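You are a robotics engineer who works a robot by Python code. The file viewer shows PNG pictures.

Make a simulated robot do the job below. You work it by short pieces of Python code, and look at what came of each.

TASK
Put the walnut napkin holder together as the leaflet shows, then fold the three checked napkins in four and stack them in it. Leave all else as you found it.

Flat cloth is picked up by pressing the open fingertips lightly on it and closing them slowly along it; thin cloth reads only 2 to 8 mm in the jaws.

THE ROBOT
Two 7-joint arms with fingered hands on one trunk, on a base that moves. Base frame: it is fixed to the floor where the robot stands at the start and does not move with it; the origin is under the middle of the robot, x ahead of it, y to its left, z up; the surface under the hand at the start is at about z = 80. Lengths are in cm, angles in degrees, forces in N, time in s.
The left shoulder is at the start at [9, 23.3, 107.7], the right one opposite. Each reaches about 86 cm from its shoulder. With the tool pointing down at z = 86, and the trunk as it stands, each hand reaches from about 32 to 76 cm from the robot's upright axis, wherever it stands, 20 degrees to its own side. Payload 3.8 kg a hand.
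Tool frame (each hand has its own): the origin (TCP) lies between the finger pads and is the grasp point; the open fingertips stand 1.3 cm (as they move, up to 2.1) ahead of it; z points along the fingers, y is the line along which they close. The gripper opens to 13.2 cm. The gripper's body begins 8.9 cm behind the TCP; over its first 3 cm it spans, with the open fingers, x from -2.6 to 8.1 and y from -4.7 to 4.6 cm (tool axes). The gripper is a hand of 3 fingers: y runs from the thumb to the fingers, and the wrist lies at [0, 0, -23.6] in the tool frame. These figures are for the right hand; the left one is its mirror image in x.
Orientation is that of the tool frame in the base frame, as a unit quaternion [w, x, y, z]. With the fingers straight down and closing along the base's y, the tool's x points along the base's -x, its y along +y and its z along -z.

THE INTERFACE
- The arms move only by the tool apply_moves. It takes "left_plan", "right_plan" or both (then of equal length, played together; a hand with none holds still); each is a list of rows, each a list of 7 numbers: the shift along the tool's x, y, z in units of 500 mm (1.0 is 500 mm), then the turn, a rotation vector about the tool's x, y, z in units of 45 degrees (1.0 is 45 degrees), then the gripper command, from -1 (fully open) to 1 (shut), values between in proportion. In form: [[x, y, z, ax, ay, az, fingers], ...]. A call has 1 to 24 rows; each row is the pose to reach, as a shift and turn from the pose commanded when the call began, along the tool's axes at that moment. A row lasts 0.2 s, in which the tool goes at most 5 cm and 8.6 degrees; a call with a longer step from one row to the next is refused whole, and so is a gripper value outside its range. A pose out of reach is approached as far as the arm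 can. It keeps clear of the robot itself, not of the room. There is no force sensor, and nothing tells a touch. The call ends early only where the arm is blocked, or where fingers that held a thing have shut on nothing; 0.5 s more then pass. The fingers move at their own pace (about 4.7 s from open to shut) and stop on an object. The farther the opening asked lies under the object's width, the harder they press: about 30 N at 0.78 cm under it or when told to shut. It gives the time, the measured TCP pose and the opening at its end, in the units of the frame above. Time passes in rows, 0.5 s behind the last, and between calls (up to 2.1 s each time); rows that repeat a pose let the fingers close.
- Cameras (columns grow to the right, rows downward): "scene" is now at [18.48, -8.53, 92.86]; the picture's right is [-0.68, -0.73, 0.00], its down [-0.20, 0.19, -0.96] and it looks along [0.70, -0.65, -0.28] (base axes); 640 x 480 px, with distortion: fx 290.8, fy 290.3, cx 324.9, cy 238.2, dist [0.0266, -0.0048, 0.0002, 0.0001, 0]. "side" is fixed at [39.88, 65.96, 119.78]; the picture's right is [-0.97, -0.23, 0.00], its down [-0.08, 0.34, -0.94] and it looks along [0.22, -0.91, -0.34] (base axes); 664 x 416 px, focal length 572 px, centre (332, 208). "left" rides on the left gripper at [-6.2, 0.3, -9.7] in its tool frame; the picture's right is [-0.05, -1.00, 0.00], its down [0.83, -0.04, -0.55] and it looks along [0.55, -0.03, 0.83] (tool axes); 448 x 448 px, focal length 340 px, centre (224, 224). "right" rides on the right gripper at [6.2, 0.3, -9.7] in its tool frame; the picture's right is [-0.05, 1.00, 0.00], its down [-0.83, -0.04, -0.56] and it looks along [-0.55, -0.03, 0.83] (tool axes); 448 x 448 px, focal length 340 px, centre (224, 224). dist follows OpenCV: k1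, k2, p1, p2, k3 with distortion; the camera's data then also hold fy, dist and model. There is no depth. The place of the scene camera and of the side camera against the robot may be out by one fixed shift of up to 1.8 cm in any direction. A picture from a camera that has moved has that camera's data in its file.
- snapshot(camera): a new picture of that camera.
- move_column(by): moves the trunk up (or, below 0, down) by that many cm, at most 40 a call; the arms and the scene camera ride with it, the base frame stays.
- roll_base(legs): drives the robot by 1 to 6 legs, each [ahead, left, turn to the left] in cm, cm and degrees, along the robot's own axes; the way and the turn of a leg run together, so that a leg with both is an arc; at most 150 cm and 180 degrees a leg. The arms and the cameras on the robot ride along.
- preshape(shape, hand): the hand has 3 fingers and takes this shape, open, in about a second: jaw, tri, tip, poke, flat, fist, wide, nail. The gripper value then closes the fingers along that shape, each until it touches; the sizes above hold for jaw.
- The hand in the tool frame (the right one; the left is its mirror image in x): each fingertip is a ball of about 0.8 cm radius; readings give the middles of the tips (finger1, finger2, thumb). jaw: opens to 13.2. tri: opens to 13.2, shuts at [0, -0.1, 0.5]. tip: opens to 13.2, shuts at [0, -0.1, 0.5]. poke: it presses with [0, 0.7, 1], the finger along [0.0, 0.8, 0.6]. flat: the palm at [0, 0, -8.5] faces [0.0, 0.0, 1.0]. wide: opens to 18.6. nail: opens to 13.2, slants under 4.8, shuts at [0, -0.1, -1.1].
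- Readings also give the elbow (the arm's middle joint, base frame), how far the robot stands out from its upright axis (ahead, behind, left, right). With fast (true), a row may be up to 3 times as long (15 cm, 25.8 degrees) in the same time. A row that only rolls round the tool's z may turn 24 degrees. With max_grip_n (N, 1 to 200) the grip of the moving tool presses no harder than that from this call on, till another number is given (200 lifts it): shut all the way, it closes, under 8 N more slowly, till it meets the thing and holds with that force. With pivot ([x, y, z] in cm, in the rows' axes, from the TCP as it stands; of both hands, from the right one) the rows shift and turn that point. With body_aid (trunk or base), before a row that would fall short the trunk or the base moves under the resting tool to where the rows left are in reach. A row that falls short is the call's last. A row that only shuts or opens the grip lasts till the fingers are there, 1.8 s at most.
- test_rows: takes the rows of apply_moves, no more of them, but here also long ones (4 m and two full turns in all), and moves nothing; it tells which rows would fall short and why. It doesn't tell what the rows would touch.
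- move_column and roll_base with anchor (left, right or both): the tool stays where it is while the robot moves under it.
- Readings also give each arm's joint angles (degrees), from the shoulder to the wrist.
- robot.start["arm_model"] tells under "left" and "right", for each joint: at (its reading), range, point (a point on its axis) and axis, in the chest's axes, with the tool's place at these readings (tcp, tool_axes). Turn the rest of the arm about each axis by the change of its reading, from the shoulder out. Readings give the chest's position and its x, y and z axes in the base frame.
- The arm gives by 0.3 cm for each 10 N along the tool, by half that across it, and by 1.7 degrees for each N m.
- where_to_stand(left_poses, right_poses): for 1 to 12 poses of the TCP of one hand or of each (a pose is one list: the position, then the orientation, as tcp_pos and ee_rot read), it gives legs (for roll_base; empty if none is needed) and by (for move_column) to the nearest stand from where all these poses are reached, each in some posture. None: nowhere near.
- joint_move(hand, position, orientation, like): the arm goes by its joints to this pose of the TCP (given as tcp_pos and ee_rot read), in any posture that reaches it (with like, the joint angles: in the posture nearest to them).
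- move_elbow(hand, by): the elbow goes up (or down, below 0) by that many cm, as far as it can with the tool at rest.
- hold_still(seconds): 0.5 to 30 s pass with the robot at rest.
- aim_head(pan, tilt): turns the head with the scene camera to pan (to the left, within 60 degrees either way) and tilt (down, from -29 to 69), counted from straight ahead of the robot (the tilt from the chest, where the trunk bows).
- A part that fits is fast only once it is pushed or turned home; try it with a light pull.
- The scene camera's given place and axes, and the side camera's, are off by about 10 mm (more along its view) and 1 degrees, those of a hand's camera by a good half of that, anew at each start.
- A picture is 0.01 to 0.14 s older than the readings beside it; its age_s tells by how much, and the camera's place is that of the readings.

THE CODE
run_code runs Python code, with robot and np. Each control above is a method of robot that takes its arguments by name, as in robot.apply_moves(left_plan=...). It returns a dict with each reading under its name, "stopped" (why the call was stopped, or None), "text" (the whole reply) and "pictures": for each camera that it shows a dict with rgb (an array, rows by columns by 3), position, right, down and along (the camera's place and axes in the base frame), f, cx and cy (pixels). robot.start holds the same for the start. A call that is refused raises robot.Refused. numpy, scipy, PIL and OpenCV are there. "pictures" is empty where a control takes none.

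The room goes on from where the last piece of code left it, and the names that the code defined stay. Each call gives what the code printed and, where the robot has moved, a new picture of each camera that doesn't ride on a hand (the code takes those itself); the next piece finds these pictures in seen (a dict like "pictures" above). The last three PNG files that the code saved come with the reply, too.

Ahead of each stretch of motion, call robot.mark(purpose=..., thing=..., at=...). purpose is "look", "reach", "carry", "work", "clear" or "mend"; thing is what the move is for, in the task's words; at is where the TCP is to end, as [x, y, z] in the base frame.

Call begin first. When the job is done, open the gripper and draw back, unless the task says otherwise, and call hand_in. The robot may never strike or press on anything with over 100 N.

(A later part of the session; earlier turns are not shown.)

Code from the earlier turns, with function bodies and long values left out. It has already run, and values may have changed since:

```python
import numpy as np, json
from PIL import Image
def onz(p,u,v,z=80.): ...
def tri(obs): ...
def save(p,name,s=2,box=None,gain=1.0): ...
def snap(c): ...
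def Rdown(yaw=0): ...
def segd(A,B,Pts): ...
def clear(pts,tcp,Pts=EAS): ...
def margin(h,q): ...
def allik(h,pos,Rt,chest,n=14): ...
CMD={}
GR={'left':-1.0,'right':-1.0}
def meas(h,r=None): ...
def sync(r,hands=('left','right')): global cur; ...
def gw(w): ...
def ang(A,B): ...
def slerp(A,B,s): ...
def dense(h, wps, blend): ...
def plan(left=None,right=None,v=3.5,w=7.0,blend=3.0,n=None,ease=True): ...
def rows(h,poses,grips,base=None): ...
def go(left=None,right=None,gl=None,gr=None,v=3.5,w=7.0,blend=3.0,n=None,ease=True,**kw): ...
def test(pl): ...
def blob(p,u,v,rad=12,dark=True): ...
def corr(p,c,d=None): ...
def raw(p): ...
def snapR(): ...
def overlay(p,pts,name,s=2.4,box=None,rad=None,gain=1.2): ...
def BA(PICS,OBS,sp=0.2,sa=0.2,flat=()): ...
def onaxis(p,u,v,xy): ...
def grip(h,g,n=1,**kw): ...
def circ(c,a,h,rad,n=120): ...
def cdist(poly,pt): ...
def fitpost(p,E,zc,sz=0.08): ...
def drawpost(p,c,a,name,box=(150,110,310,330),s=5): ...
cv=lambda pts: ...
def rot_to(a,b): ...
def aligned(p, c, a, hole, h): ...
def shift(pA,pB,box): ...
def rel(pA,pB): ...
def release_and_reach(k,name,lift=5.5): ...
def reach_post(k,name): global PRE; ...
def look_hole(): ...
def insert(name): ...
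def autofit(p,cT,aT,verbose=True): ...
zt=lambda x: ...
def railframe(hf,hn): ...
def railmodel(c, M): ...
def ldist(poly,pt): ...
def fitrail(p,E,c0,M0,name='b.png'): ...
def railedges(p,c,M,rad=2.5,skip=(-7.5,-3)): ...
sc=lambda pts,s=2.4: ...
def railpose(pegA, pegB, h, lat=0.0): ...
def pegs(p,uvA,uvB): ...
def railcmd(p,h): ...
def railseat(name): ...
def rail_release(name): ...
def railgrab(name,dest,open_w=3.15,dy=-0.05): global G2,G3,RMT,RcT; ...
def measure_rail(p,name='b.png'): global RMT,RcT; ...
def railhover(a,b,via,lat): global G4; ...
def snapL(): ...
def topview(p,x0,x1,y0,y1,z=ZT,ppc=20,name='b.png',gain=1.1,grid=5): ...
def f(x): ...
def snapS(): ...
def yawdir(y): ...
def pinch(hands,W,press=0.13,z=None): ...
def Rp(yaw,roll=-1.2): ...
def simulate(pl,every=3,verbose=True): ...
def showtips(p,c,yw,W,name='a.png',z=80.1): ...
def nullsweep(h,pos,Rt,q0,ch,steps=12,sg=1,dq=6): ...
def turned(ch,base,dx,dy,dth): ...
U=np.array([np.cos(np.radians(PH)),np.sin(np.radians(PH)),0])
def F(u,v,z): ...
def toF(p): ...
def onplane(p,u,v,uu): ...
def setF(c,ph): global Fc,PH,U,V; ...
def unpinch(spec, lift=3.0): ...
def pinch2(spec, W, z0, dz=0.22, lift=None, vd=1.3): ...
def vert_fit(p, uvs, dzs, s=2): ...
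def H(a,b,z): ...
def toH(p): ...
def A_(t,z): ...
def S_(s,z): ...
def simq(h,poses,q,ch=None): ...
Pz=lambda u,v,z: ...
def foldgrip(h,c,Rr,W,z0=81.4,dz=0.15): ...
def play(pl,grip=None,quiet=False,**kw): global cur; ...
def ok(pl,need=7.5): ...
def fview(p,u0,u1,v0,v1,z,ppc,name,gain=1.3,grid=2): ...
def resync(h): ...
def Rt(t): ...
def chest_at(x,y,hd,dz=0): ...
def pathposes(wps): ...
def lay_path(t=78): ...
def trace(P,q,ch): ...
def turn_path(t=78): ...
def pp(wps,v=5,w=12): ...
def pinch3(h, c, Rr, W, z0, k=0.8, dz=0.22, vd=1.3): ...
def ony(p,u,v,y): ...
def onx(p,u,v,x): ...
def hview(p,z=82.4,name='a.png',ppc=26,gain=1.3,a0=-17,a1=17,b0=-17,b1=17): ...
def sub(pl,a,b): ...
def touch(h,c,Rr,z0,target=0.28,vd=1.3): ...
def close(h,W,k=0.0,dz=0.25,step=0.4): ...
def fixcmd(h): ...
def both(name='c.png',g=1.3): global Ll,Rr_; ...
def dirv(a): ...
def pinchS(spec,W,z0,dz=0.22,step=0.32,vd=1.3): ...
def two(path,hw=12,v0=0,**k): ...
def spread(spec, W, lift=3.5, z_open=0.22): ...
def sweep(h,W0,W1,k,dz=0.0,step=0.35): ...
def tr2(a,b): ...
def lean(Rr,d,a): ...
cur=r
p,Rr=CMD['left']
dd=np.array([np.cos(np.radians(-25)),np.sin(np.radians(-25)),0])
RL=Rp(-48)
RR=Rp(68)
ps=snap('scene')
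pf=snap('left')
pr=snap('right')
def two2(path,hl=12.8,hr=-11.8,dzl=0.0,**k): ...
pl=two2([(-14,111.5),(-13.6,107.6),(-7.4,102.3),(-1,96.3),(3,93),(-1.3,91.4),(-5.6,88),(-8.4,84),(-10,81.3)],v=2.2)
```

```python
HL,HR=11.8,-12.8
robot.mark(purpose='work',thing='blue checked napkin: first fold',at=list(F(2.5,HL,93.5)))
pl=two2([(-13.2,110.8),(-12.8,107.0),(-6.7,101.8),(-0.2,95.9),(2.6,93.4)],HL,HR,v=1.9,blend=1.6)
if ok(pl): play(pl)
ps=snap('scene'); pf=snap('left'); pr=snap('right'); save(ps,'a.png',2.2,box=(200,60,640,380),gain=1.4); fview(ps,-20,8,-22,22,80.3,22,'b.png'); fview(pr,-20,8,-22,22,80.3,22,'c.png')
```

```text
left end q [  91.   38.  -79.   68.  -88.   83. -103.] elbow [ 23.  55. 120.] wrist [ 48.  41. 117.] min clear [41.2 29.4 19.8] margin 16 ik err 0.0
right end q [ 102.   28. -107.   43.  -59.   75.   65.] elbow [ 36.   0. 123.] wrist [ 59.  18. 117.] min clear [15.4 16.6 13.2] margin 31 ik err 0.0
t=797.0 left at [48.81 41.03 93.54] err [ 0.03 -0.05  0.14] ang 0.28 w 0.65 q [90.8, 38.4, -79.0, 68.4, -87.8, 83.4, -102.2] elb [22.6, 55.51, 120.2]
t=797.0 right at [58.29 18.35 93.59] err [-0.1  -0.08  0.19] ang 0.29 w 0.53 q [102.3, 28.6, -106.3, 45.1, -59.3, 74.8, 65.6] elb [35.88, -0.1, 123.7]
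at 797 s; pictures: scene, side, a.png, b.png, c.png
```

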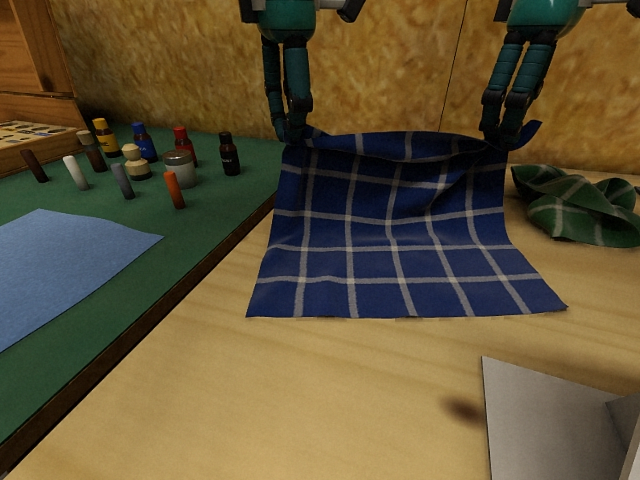

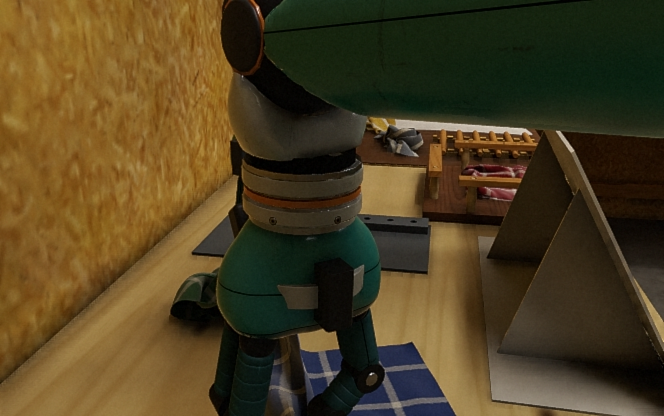

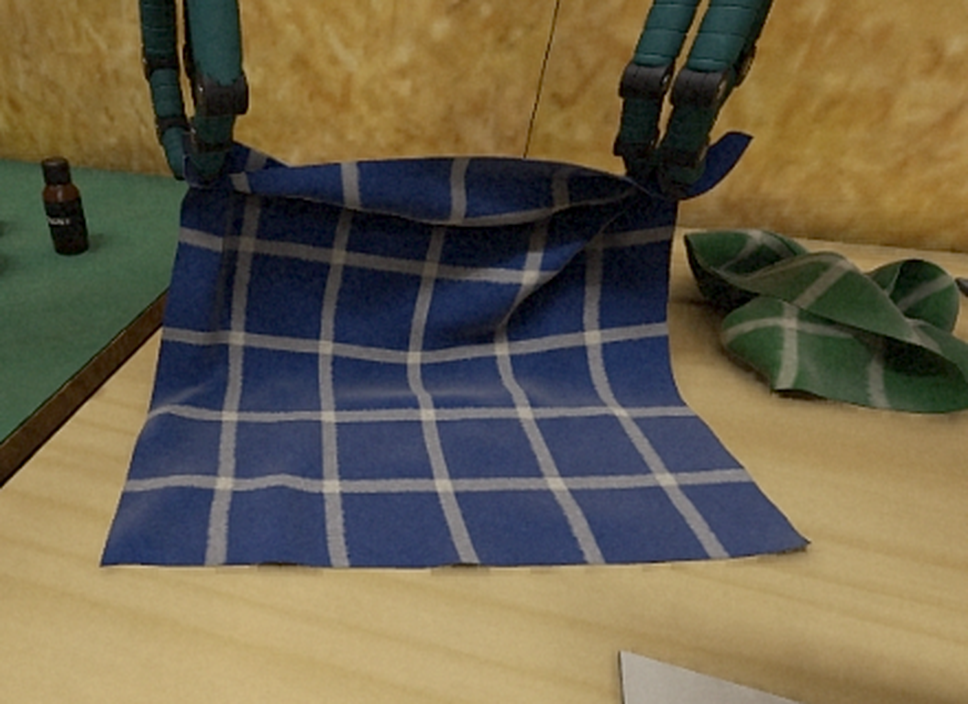

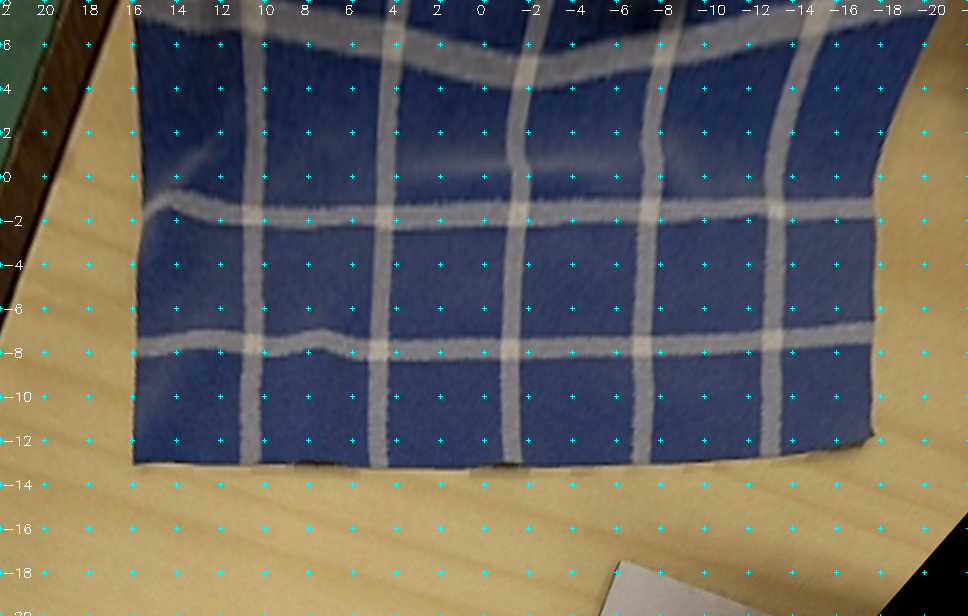

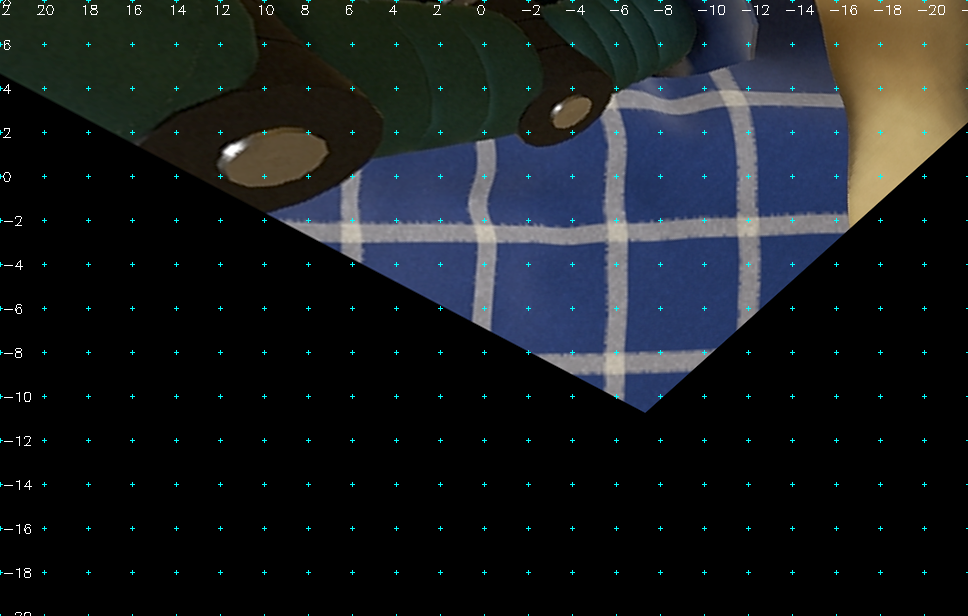

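```python
robot.mark(purpose='work',thing='blue checked napkin: first fold',at=list(F(-7,14,84.8)))
L_=[(4.2,12.3,91.3),(0,12.9,90.0),(-3.8,13.4,87.6),(-6.3,13.8,84.8)]; R__=[(4.2,-12.9,91.8),(-0.5,-13,91.0),(-5,-13.1,88.2),(-8.0,-13.2,85.0)]
pl=plan(left=[(F(*q_),RL) for q_ in L_],right=[(F(*q_),RR) for q_ in R__],v=1.7,blend=1.2)
if ok(pl): play(pl)
ps=snap('scene'); pf=snap('left'); pr=snap('right'); save(ps,'a.png',2.4,box=(200,120,640,380),gain=1.5); save(pf,'b.png',1.8,gain=1.4); save(pr,'c.png',1.8,gain=1.4)
```

```text
left end q [ 82.  45. -84.  93. -96.  75. -85.] elbow [ 20.  60. 117.] wrist [ 39.  39. 108.] min clear [40.6 25.  25. ] margin 32 ik err 0.01
right end q [ 101.   42. -114.   83.  -69.   55.   86.] elbow [ 36.  -8. 125.] wrist [ 49.  14. 109.] min clear [14.  14.9 18.3] margin 33 ik err 0.01
t=799.8 left at [39.79 39.21 84.93] err [-0.02 -0.23  0.13] ang 0.51 w 0.65 q [81.8, 45.0, -83.3, 92.9, -96.9, 75.1, -85.3] elb [19.6, 59.79, 116.5]
t=799.8 right at [48.7  13.97 85.19] err [-0.09  0.05  0.19] ang 0.45 w 0.53 q [102.1, 41.9, -115.1, 83.6, -69.0, 54.0, 86.3] elb [35.99, -7.62, 125.3]
at 800 s; pictures: scene, side, a.png, b.png, c.png
```

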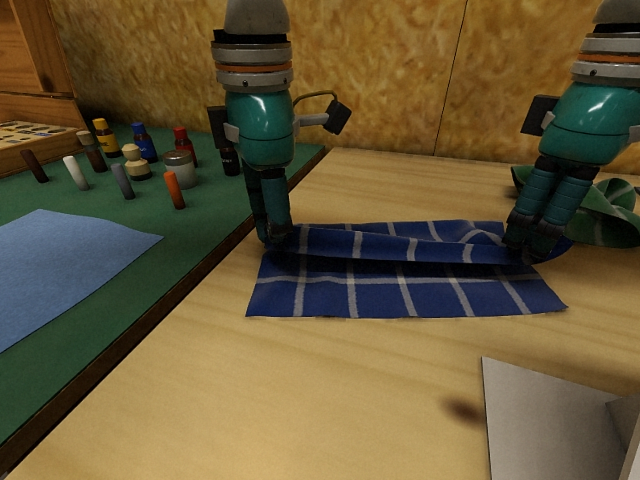

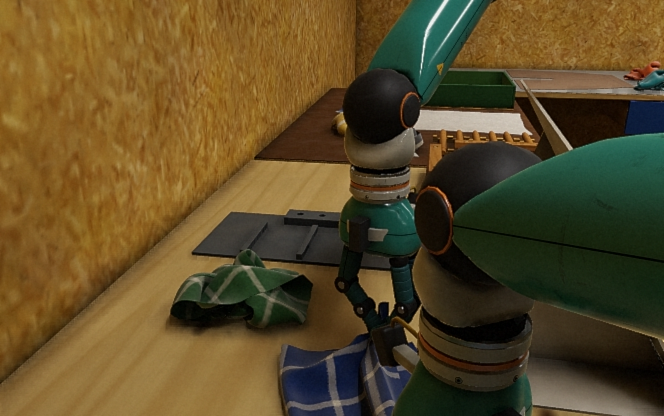

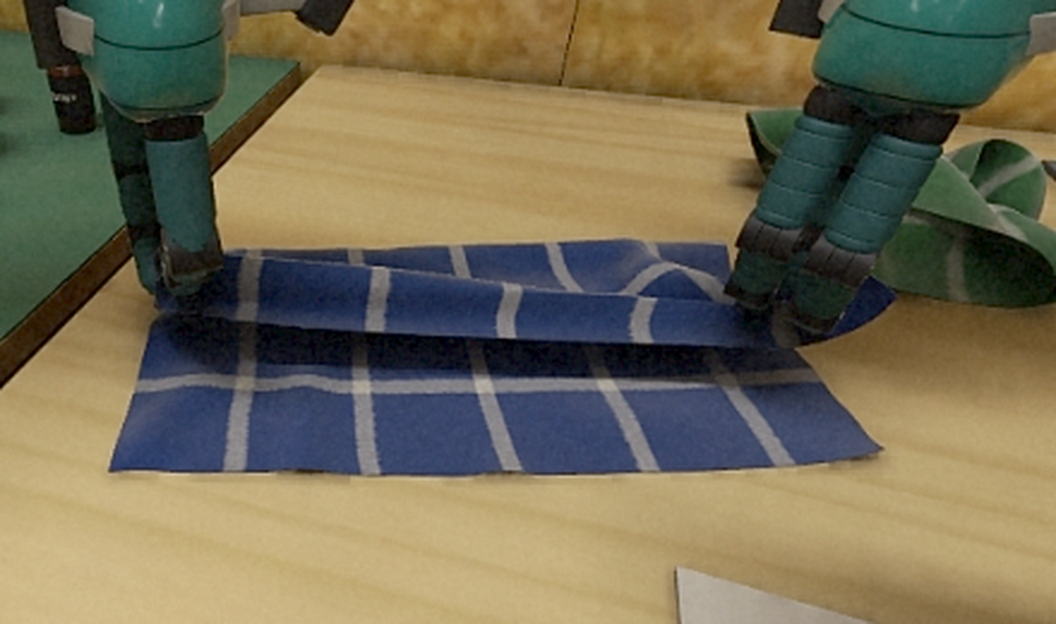

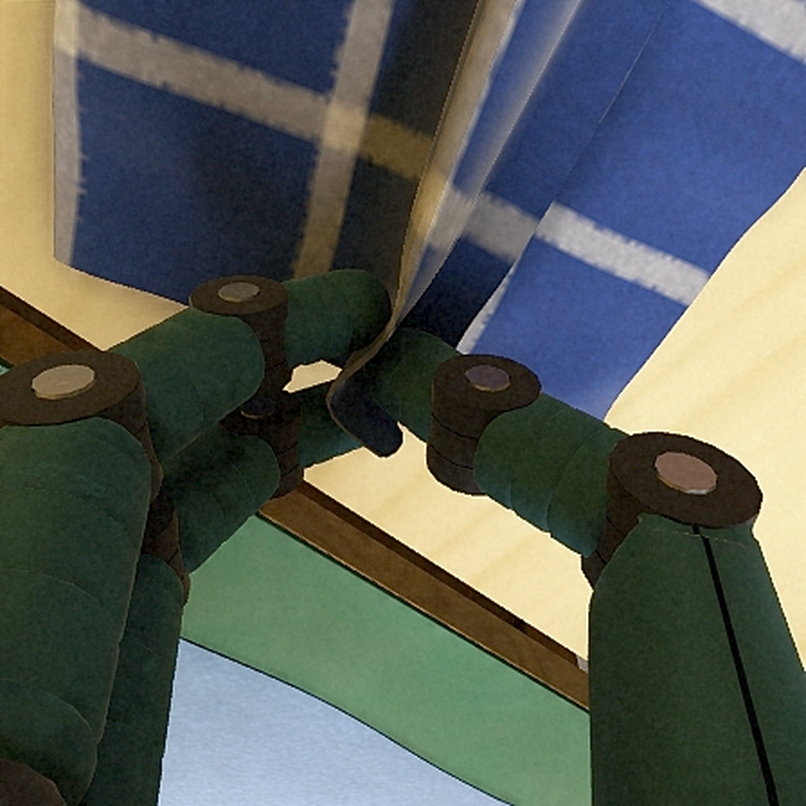

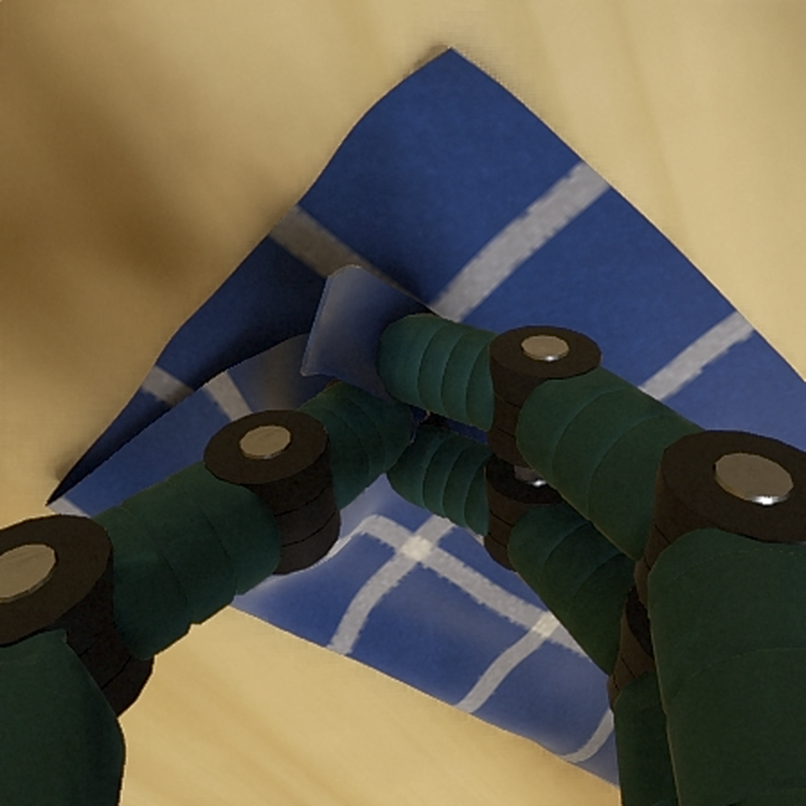

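```python
for nm,p_,px in [('R tip',pr,(451,46)),('R fold end',pr,(47,504)),('R near line1',pr,(596,176)),('R near line2',pr,(745,322)),('L fold end',pf,(55,260)),('L near line1',pf,(697,291)),('L near edge',pf,(612,410)),('L fold line1',pf,(55,30))]:
    print(nm,toF(onz(p_,px[0]/1.8,px[1]/1.8,80.4)))
print(toF(meas('left')[0]),toF(meas('right')[0]))
```

```text
R tip [-12.8 -15.9  80.4]
R fold end [  4.8 -16.6  80.4]
R near line1 [-13.2 -11.6  80.4]
R near line2 [-13.5  -5.7  80.4]
L fold end [ 1.9 16.1 80.4]
L near line1 [-13.   10.8  80.4]
L near edge [-13.   14.7  80.4]
L fold line1 [ 2.3 11.  80.4]
[-6.4 13.6 84.9] [ -8.1 -13.1  85.2]
at 800 s; pictures: none, as the robot has not moved
```

```python
def letgo(spec,lift=3.5,nopen=8):
    # spec: hand -> (list of approach poses, final opening, k); k=-1: fingers stay, thumb strokes out; 0: both
    pl=plan(**{h:v[0] for h,v in spec.items()},v=1.2,blend=0.6); G_={}
    for h,(ap,W,k) in spec.items():
        n=len(pl[h]); p,Rr=pl[h][-1]; d=Rr[:,1].copy(); d[2]=0; d/=np.linalg.norm(d); g=[GR[h]]*n
        for i,w in enumerate(np.linspace(1.3,W,nopen)):
            pl[h].append((p+k*d*((w+1.6)/2-0.7)+[0,0,0.2*min(1,i/3)],Rr)); g.append(gw(w))
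        pl[h].append(pl[h][-1]); g.append(g[-1]); q=pl[h][-1][0]
        for s_ in (0.3,1.0): pl[h].append((q+[0,0,lift*s_],Rr)); g.append(g[-1])
        G_[h]=g
    return pl,G_
RL2=Rp(-62)
robot.mark(purpose='work',thing='blue checked napkin: set the corners down and let go',at=list(F(-7.8,14,81.4)))
pl,G_=letgo({'left':([(F(-8.5,14.1,82.9),Rp(-57)),(F(-7.8,14.1,81.4),RL2)],5.2,-0.9),'right':([(F(-10.4,-13,83),RR),(F(-9.7,-12.9,81.3),RR)],4.4,0)},lift=4.5)
if ok(pl): play(pl,G_)
ps=snap('scene'); pf=snap('left'); pr=snap('right'); save(ps,'a.png',2.4,box=(200,120,640,380),gain=1.5); save(pf,'b.png',1.8,gain=1.4); save(pr,'c.png',1.8,gain=1.4)
```

```text
left end q [ 83.  48. -84. 103. -97.  75. -92.] elbow [ 19.  61. 118.] wrist [ 36.  38. 110.] min clear [43.6 22.7 22.7] margin 40 ik err 0.01
right end q [ 104.   44. -116.   88.  -70.   54.   89.] elbow [ 36.  -8. 127.] wrist [ 48.  13. 110.] min clear [15.4 12.8 16.4] margin 30 ik err 0.01
t=804.0 left at [36.18 38.01 86.17] err [0.01 0.02 0.07] ang 0.44 w 5.17 q [83.6, 48.3, -84.7, 103.3, -97.2, 75.0, -91.6] elb [18.9, 60.99, 117.9]
t=804.0 right at [47.11 13.47 86.15] err [-0.   -0.07  0.15] ang 0.23 w 4.35 q [104.1, 44.1, -115.5, 89.0, -70.4, 53.9, 89.6] elb [35.8, -8.5, 126.6]
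at 804 s; pictures: scene, side, a.png, b.png, c.png
```

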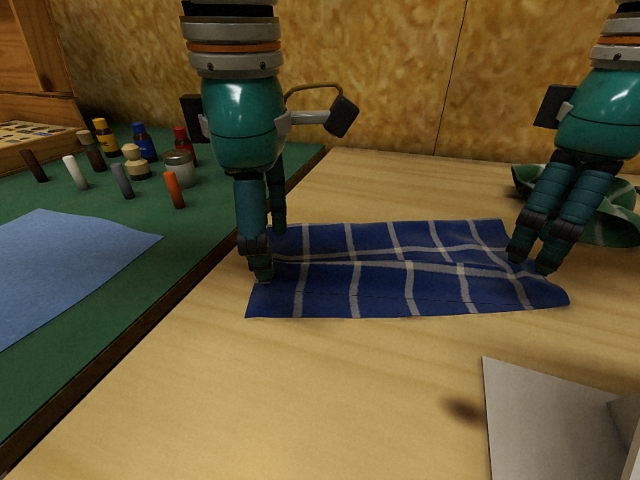

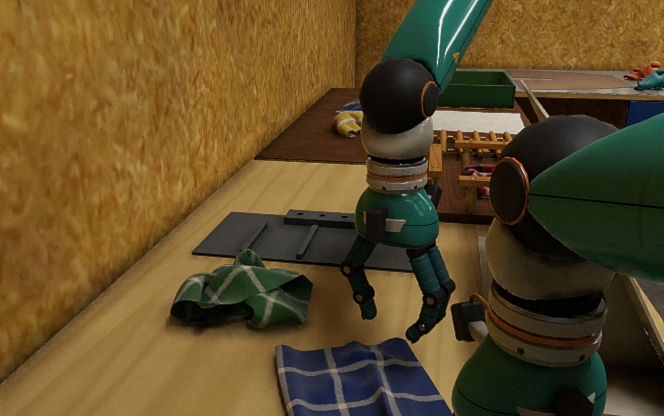

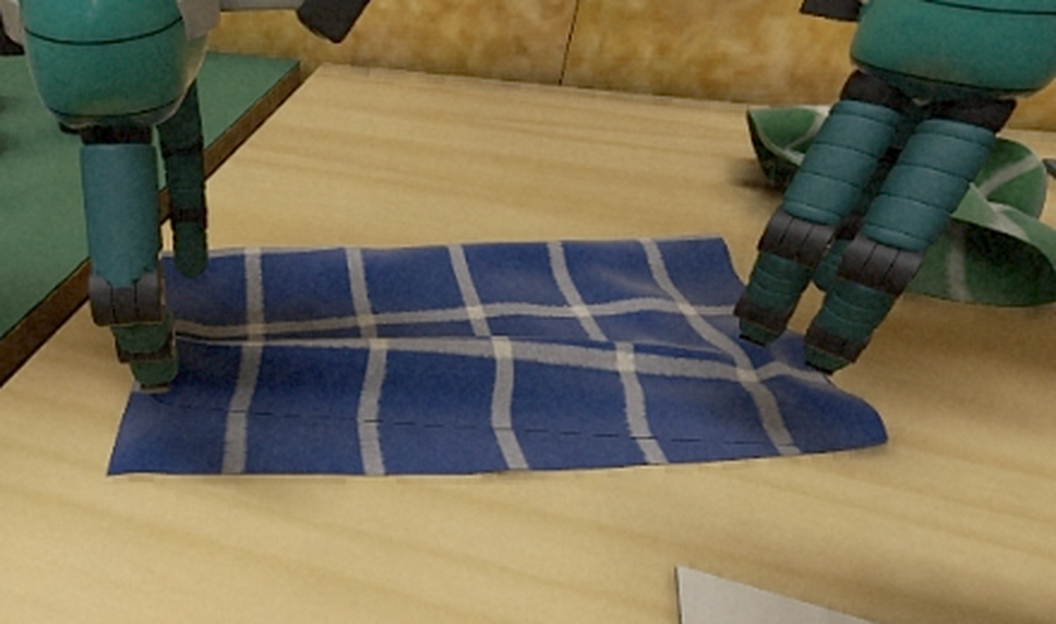

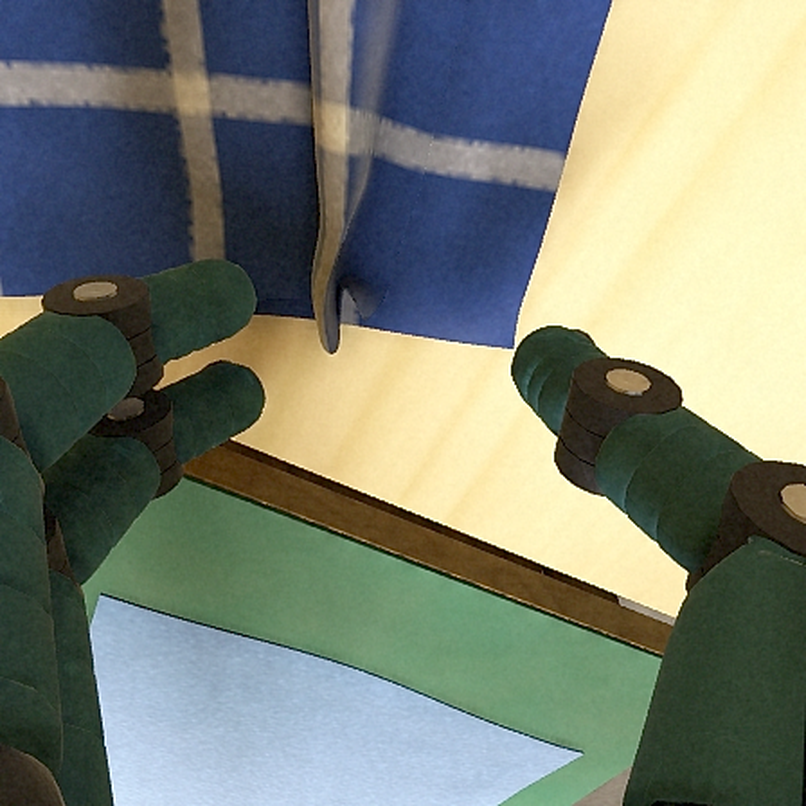

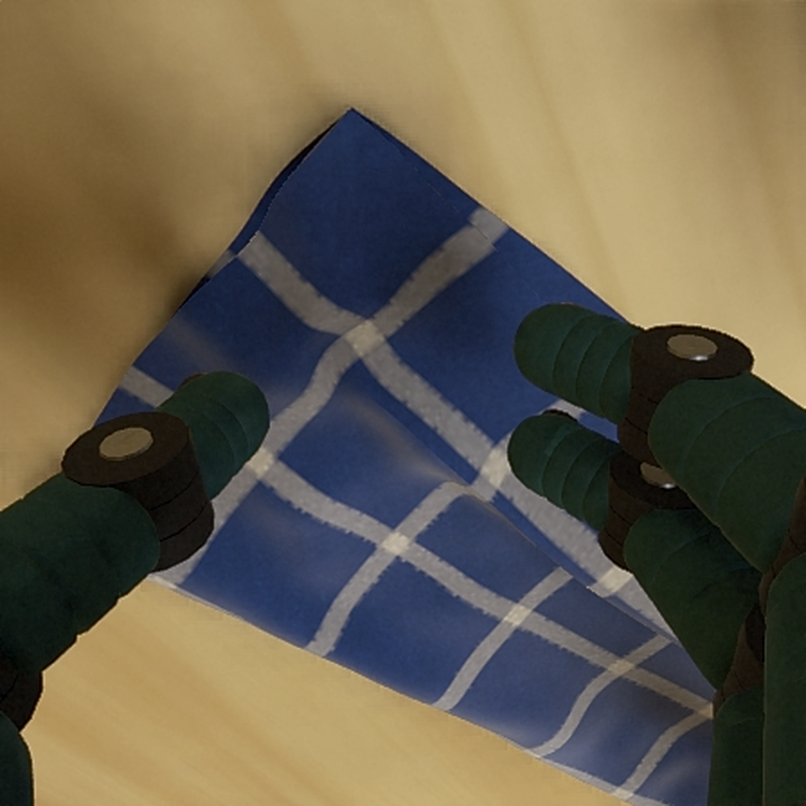

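```python
im=fview(pf,-15,4,4,19,80.5,52,None,gain=1.0); g_=im.astype(float); g_=np.clip((g_-np.array([20,30,60]))*np.array([2.2,2.0,1.8]),0,255).astype(np.uint8); Image.fromarray(g_).save('a.png')
save(pf,'b.png',5,box=(140,0,340,210),gain=1.2)
for px in [(385,295),(425,165),(325,350),(330,125)]: print(px,[toF(onz(pf,px[0]/1.8,px[1]/1.8,z)) for z in (80.6,83)])
```

```text
(385, 295) [array([-9.7, 14.5, 80.6]), array([-9.7, 13.4, 83. ])]
(425, 165) [array([-10.2,  11. ,  80.6]), array([-10.1,  10.5,  83. ])]
(325, 350) [array([-8.2, 16.4, 80.6]), array([-8.4, 15.1, 83. ])]
(330, 125) [array([-7.9, 10.5, 80.6]), array([-8.2, 10. , 83. ])]
at 804 s; pictures: a.png, b.png
```

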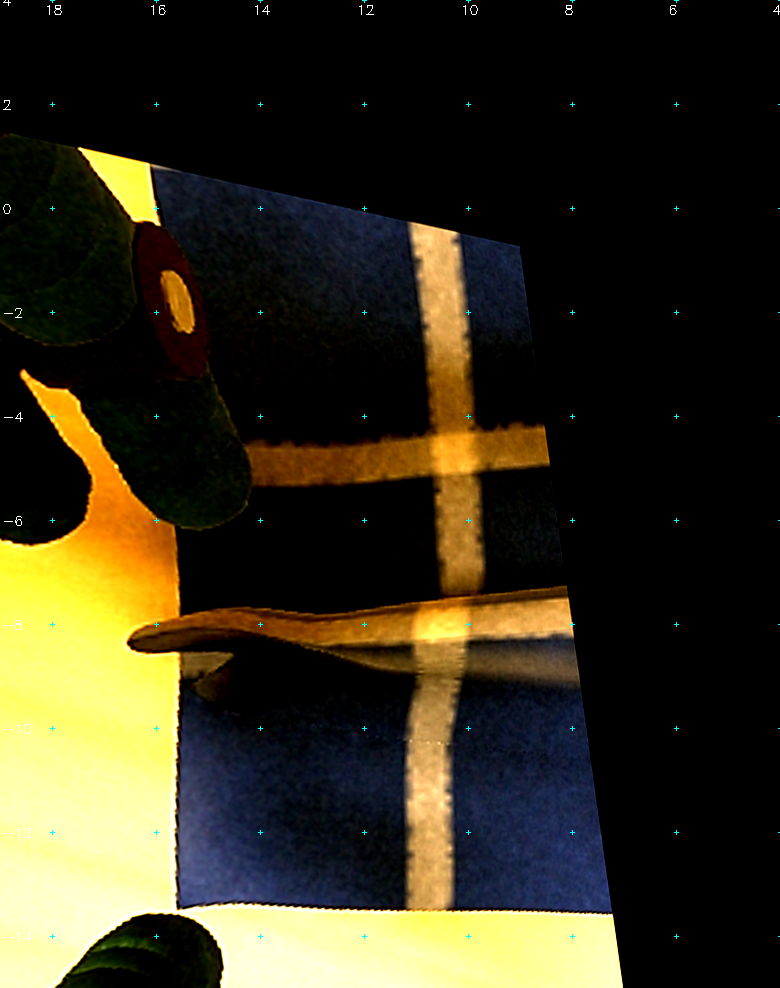

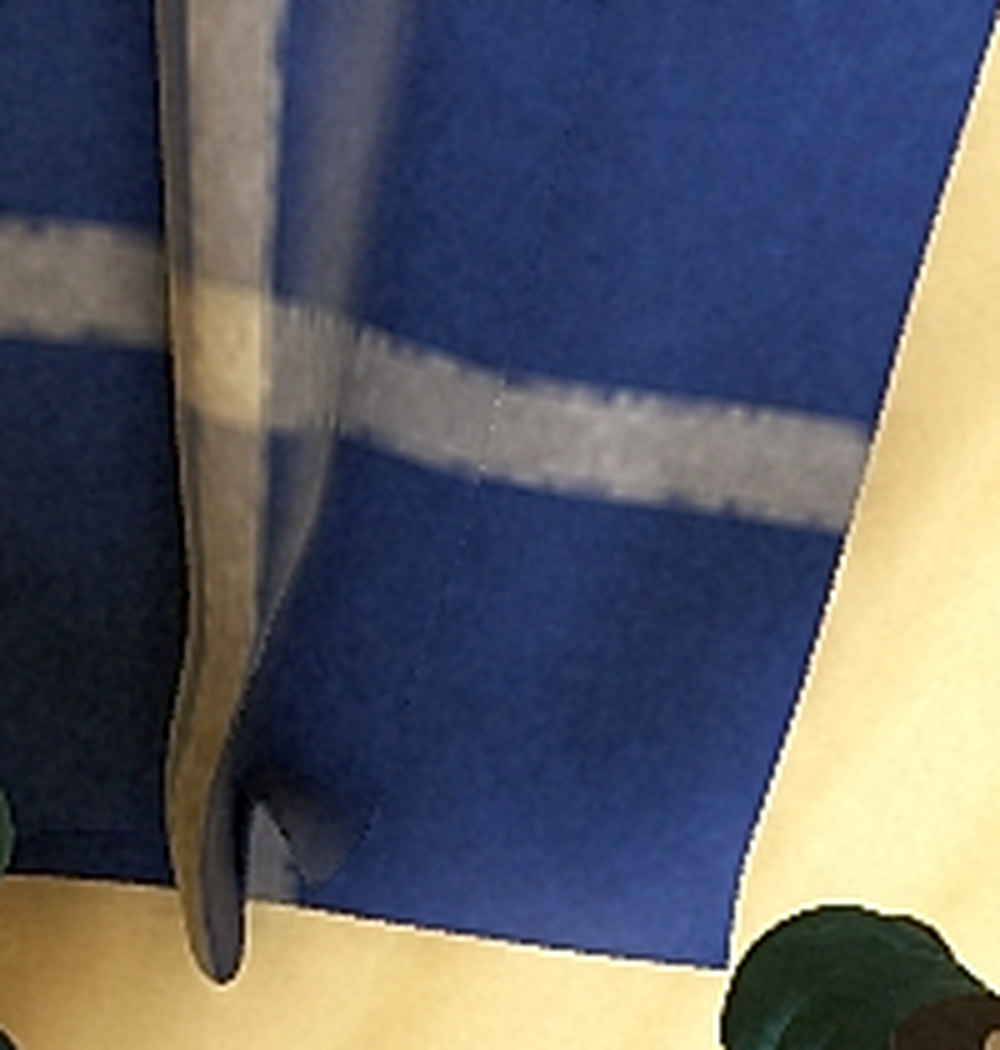

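```python
RL3=Rp(-67)
robot.mark(purpose='work',thing='blue checked napkin: smooth the pleat out',at=list(F(-9.1,12.5,81.3)))
pl=plan(left=[(F(-7.3,12.5,84.6),RL3),(F(-7.25,12.5,81.15),RL3)],v=1.3,blend=0.6); n_=len(pl['left'])
if ok(pl):
    play(pl,{'left':gw(2.0)}); print(cur['left_fingertips'])
    pf=snap('left'); save(pf,'b.png',1.8,gain=1.5)
    p,Rr=CMD['left']; ws=np.linspace(2.4,5.7,9)
    play({'left':[(p-U*(w-2.0)/2,Rr) for w in ws]+[(p-U*1.85,Rr)]},{'left':[gw(w) for w in ws]+[gw(5.7)]}); print(cur['left_fingertips'])
pf=snap('left'); save(pf,'c.png',1.8,gain=1.5); ps=snap('scene'); save(ps,'a.png',4,box=(220,190,460,340),gain=1.6)
```

```text
left end q [  80.   42.  -87.   91.  -99.   71. -102.] elbow [ 20.  59. 115.] wrist [ 39.  38. 105.] min clear [42.7 22.9 22.8] margin 40 ik err 0.01
t=805.6 left at [39.42 37.82 81.38] err [-0.02 -0.05  0.23] ang 0.23 w 1.9 q [80.3, 41.9, -86.4, 91.1, -99.0, 71.4, -102.4] elb [20.2, 58.7, 114.8]
[[-1.24, 1.75, 0.52], [1.17, 1.81, 0.46], [0.04, -1.8, 0.38]]
t=808.2 left at [37.68 37.2  81.32] err [-0.06  0.05  0.17] ang 0.3 w 4.4 q [80.1, 42.8, -86.8, 95.4, -100.3, 71.5, -98.8] elb [19.9, 59.19, 114.77]
[[-1.19, 2.7, 0.47], [1.24, 2.76, 0.42], [0.05, -3.01, 0.26]]
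at 808 s; pictures: scene, side, b.png, c.png, a.png
```

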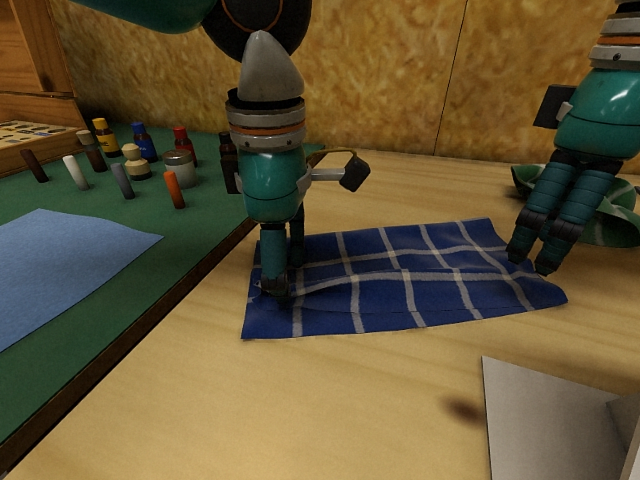

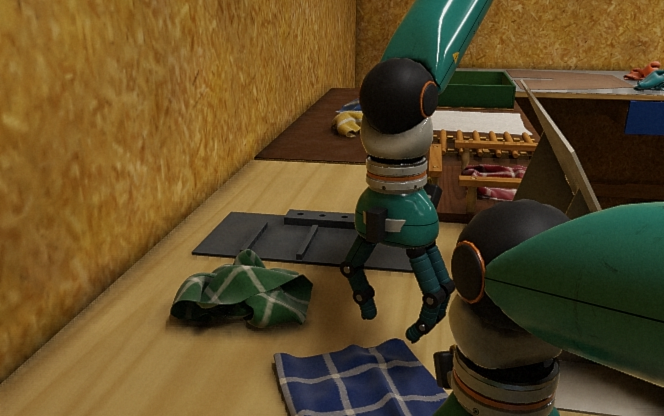

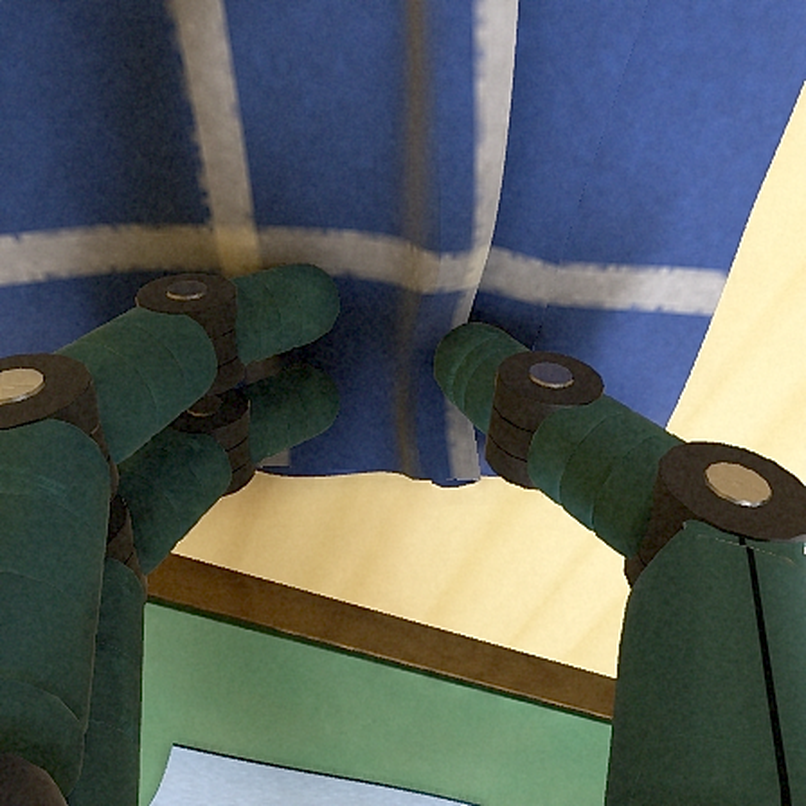

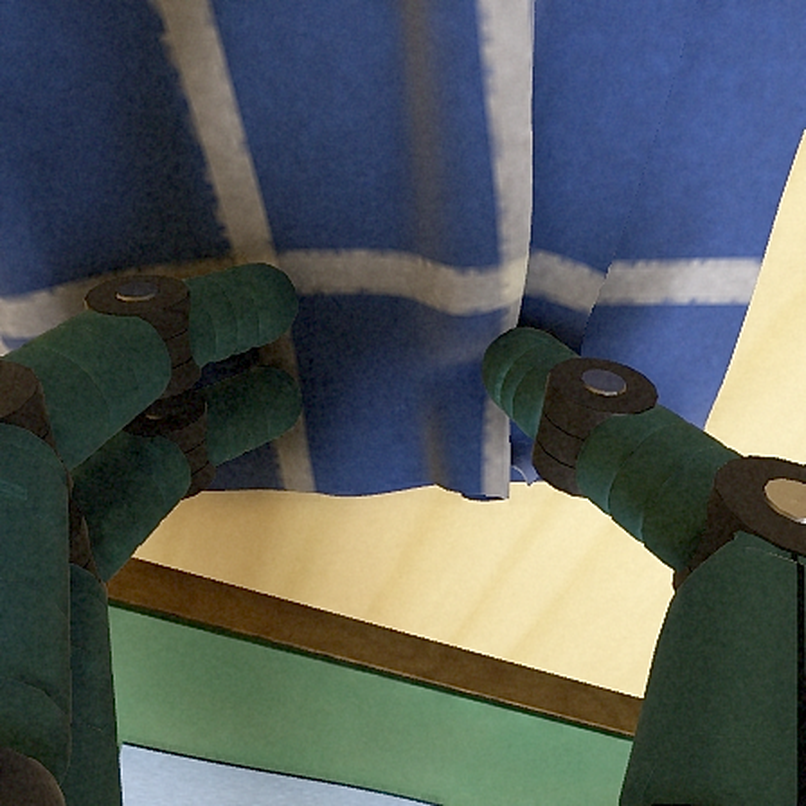

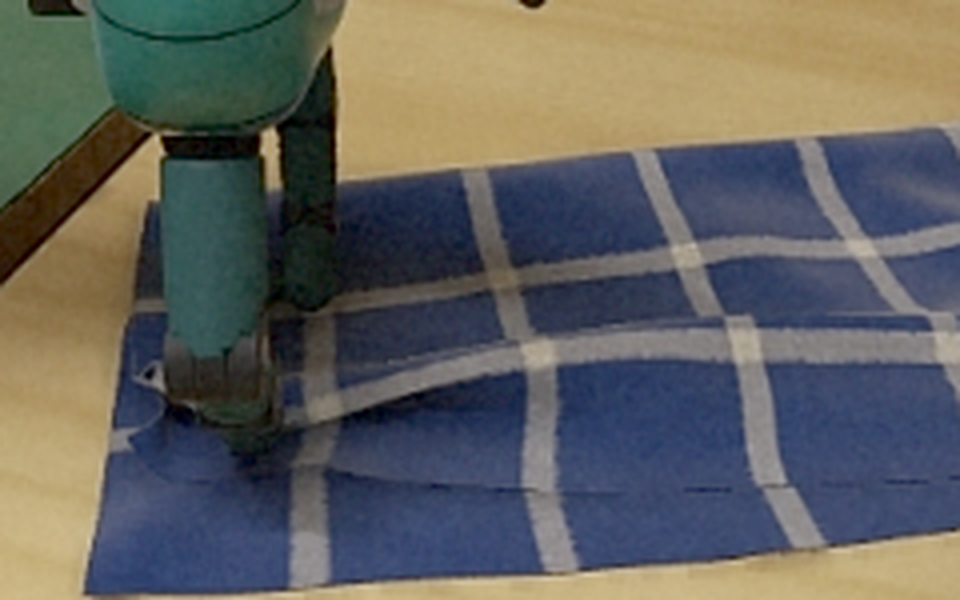

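```python
robot.mark(purpose='mend',thing='blue checked napkin: smooth the pleat out',at=list(F(-9.5,9,81.3)))
p,Rr=CMD['left']
pl=plan(left=[(p+[0,0,2.0],RL3),(F(-9.3,10.5,85),RL3)],v=1.5,blend=0.8)
play(pl,{'left':gw(4.0)})
pf=snap('left'); im=fview(pf,-19,0,0,18,80.6,48,None,gain=1.0); Image.fromarray(np.clip((im.astype(float)-15)*1.5,0,255).astype(np.uint8)).save('b.png')
ps=snap('scene'); save(ps,'a.png',4,box=(220,200,460,350),gain=1.6)
```

```text
t=809.8 left at [38.35 35.21 85.1 ] err [ 0.01 -0.02  0.1 ] ang 0.23 w 3.95 q [83.8, 41.7, -84.7, 96.2, -97.3, 75.1, -97.2] elb [20.77, 58.1, 116.7]
at 810 s; pictures: scene, side, b.png, a.png
```

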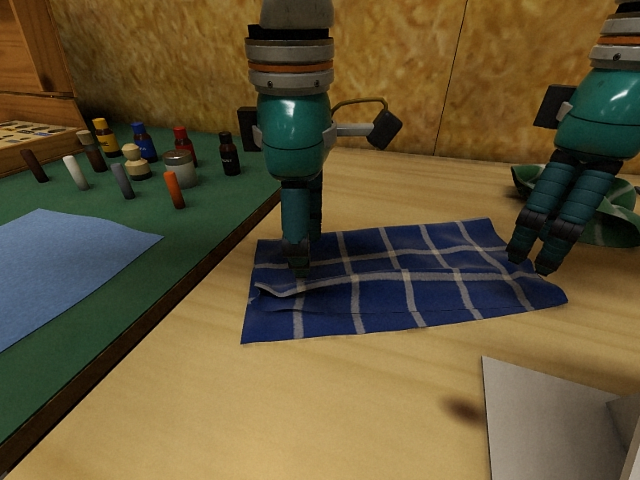

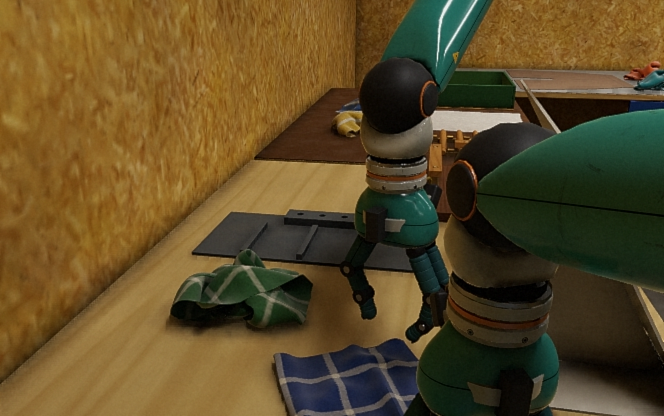

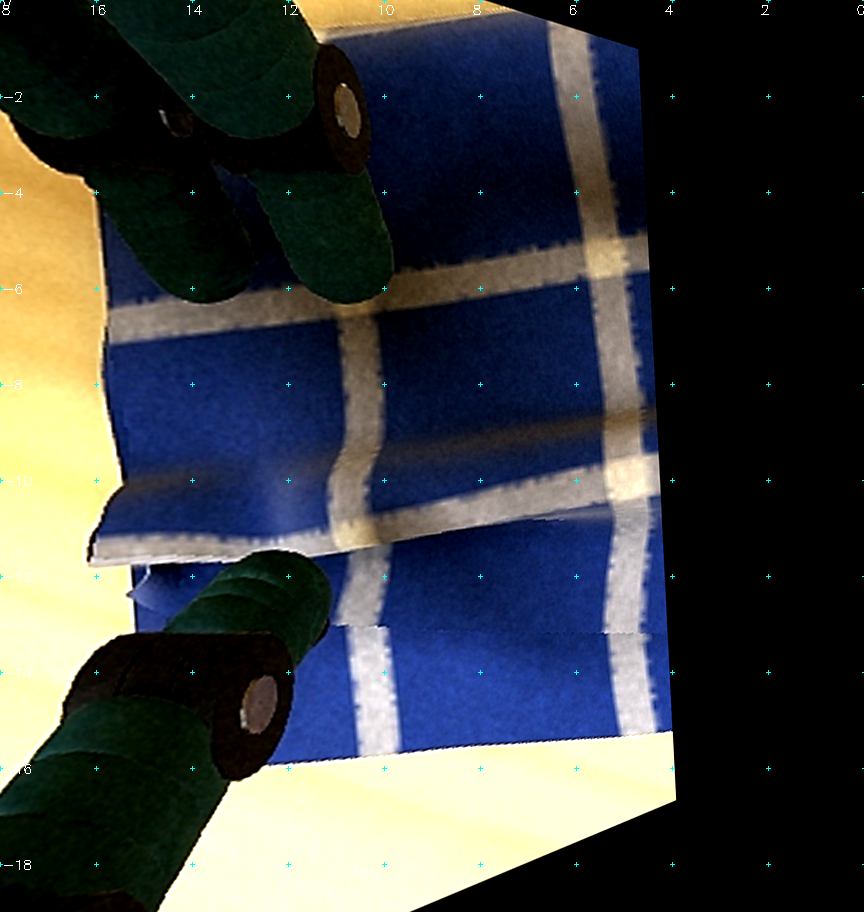

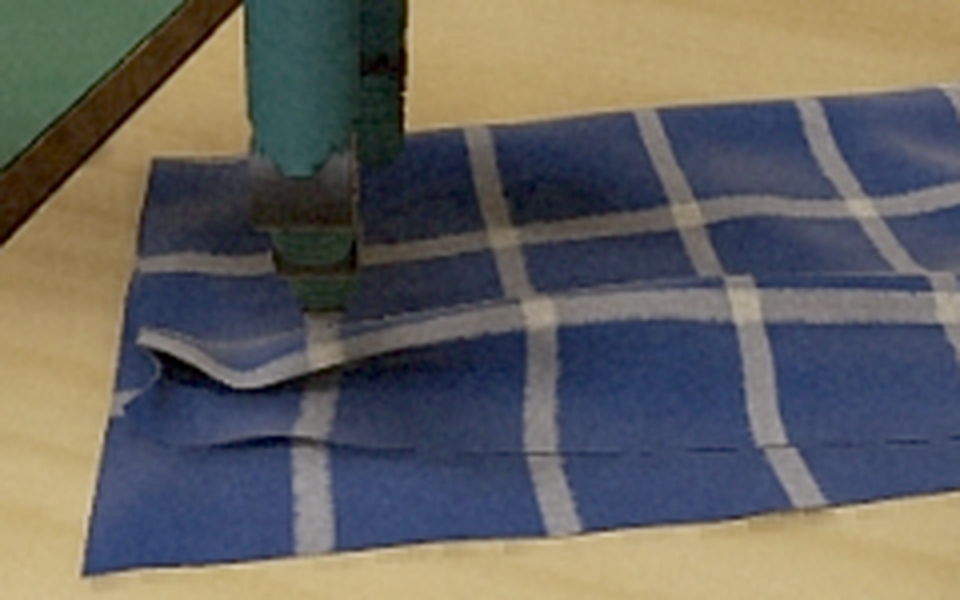

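```python
RL4=Rp(-64,-0.3)
z_=touch('left',F(-9.65,8.8,0),RL4,81.15,target=0.3)
p,Rr=CMD['left']; d=Rr[:,1].copy(); d[2]=0; d/=np.linalg.norm(d)
ws=np.linspace(4.4,7.6,9)
play({'left':[(p-d*max(0,w-5.0)/2,Rr) for w in ws]+[(p-d*1.3,Rr)]},{'left':[gw(w) for w in ws]+[gw(7.6)]}); print(cur['left_fingertips'])
pf=snap('left'); save(pf,'c.png',1.8,gain=1.5); ps=snap('scene'); save(ps,'a.png',4,box=(220,200,460,350),gain=1.6)
```

```text
touch 81.15 give 0.27 [[-1.2, 2.84, 0.52], [1.18, 2.87, 0.47], [0.01, -2.81, 0.39]]
t=813.9 left at [37.52 32.92 81.37] err [ 0.01 -0.04  0.22] ang 0.31 w 7.72 q [81.0, 37.1, -86.3, 93.6, -100.1, 73.2, -92.2] elb [21.5, 56.3, 114.19]
[[-1.27, 4.58, 0.52], [1.21, 4.61, 0.58], [-0.06, -4.93, 0.44]]
at 814 s; pictures: scene, side, c.png, a.png
```

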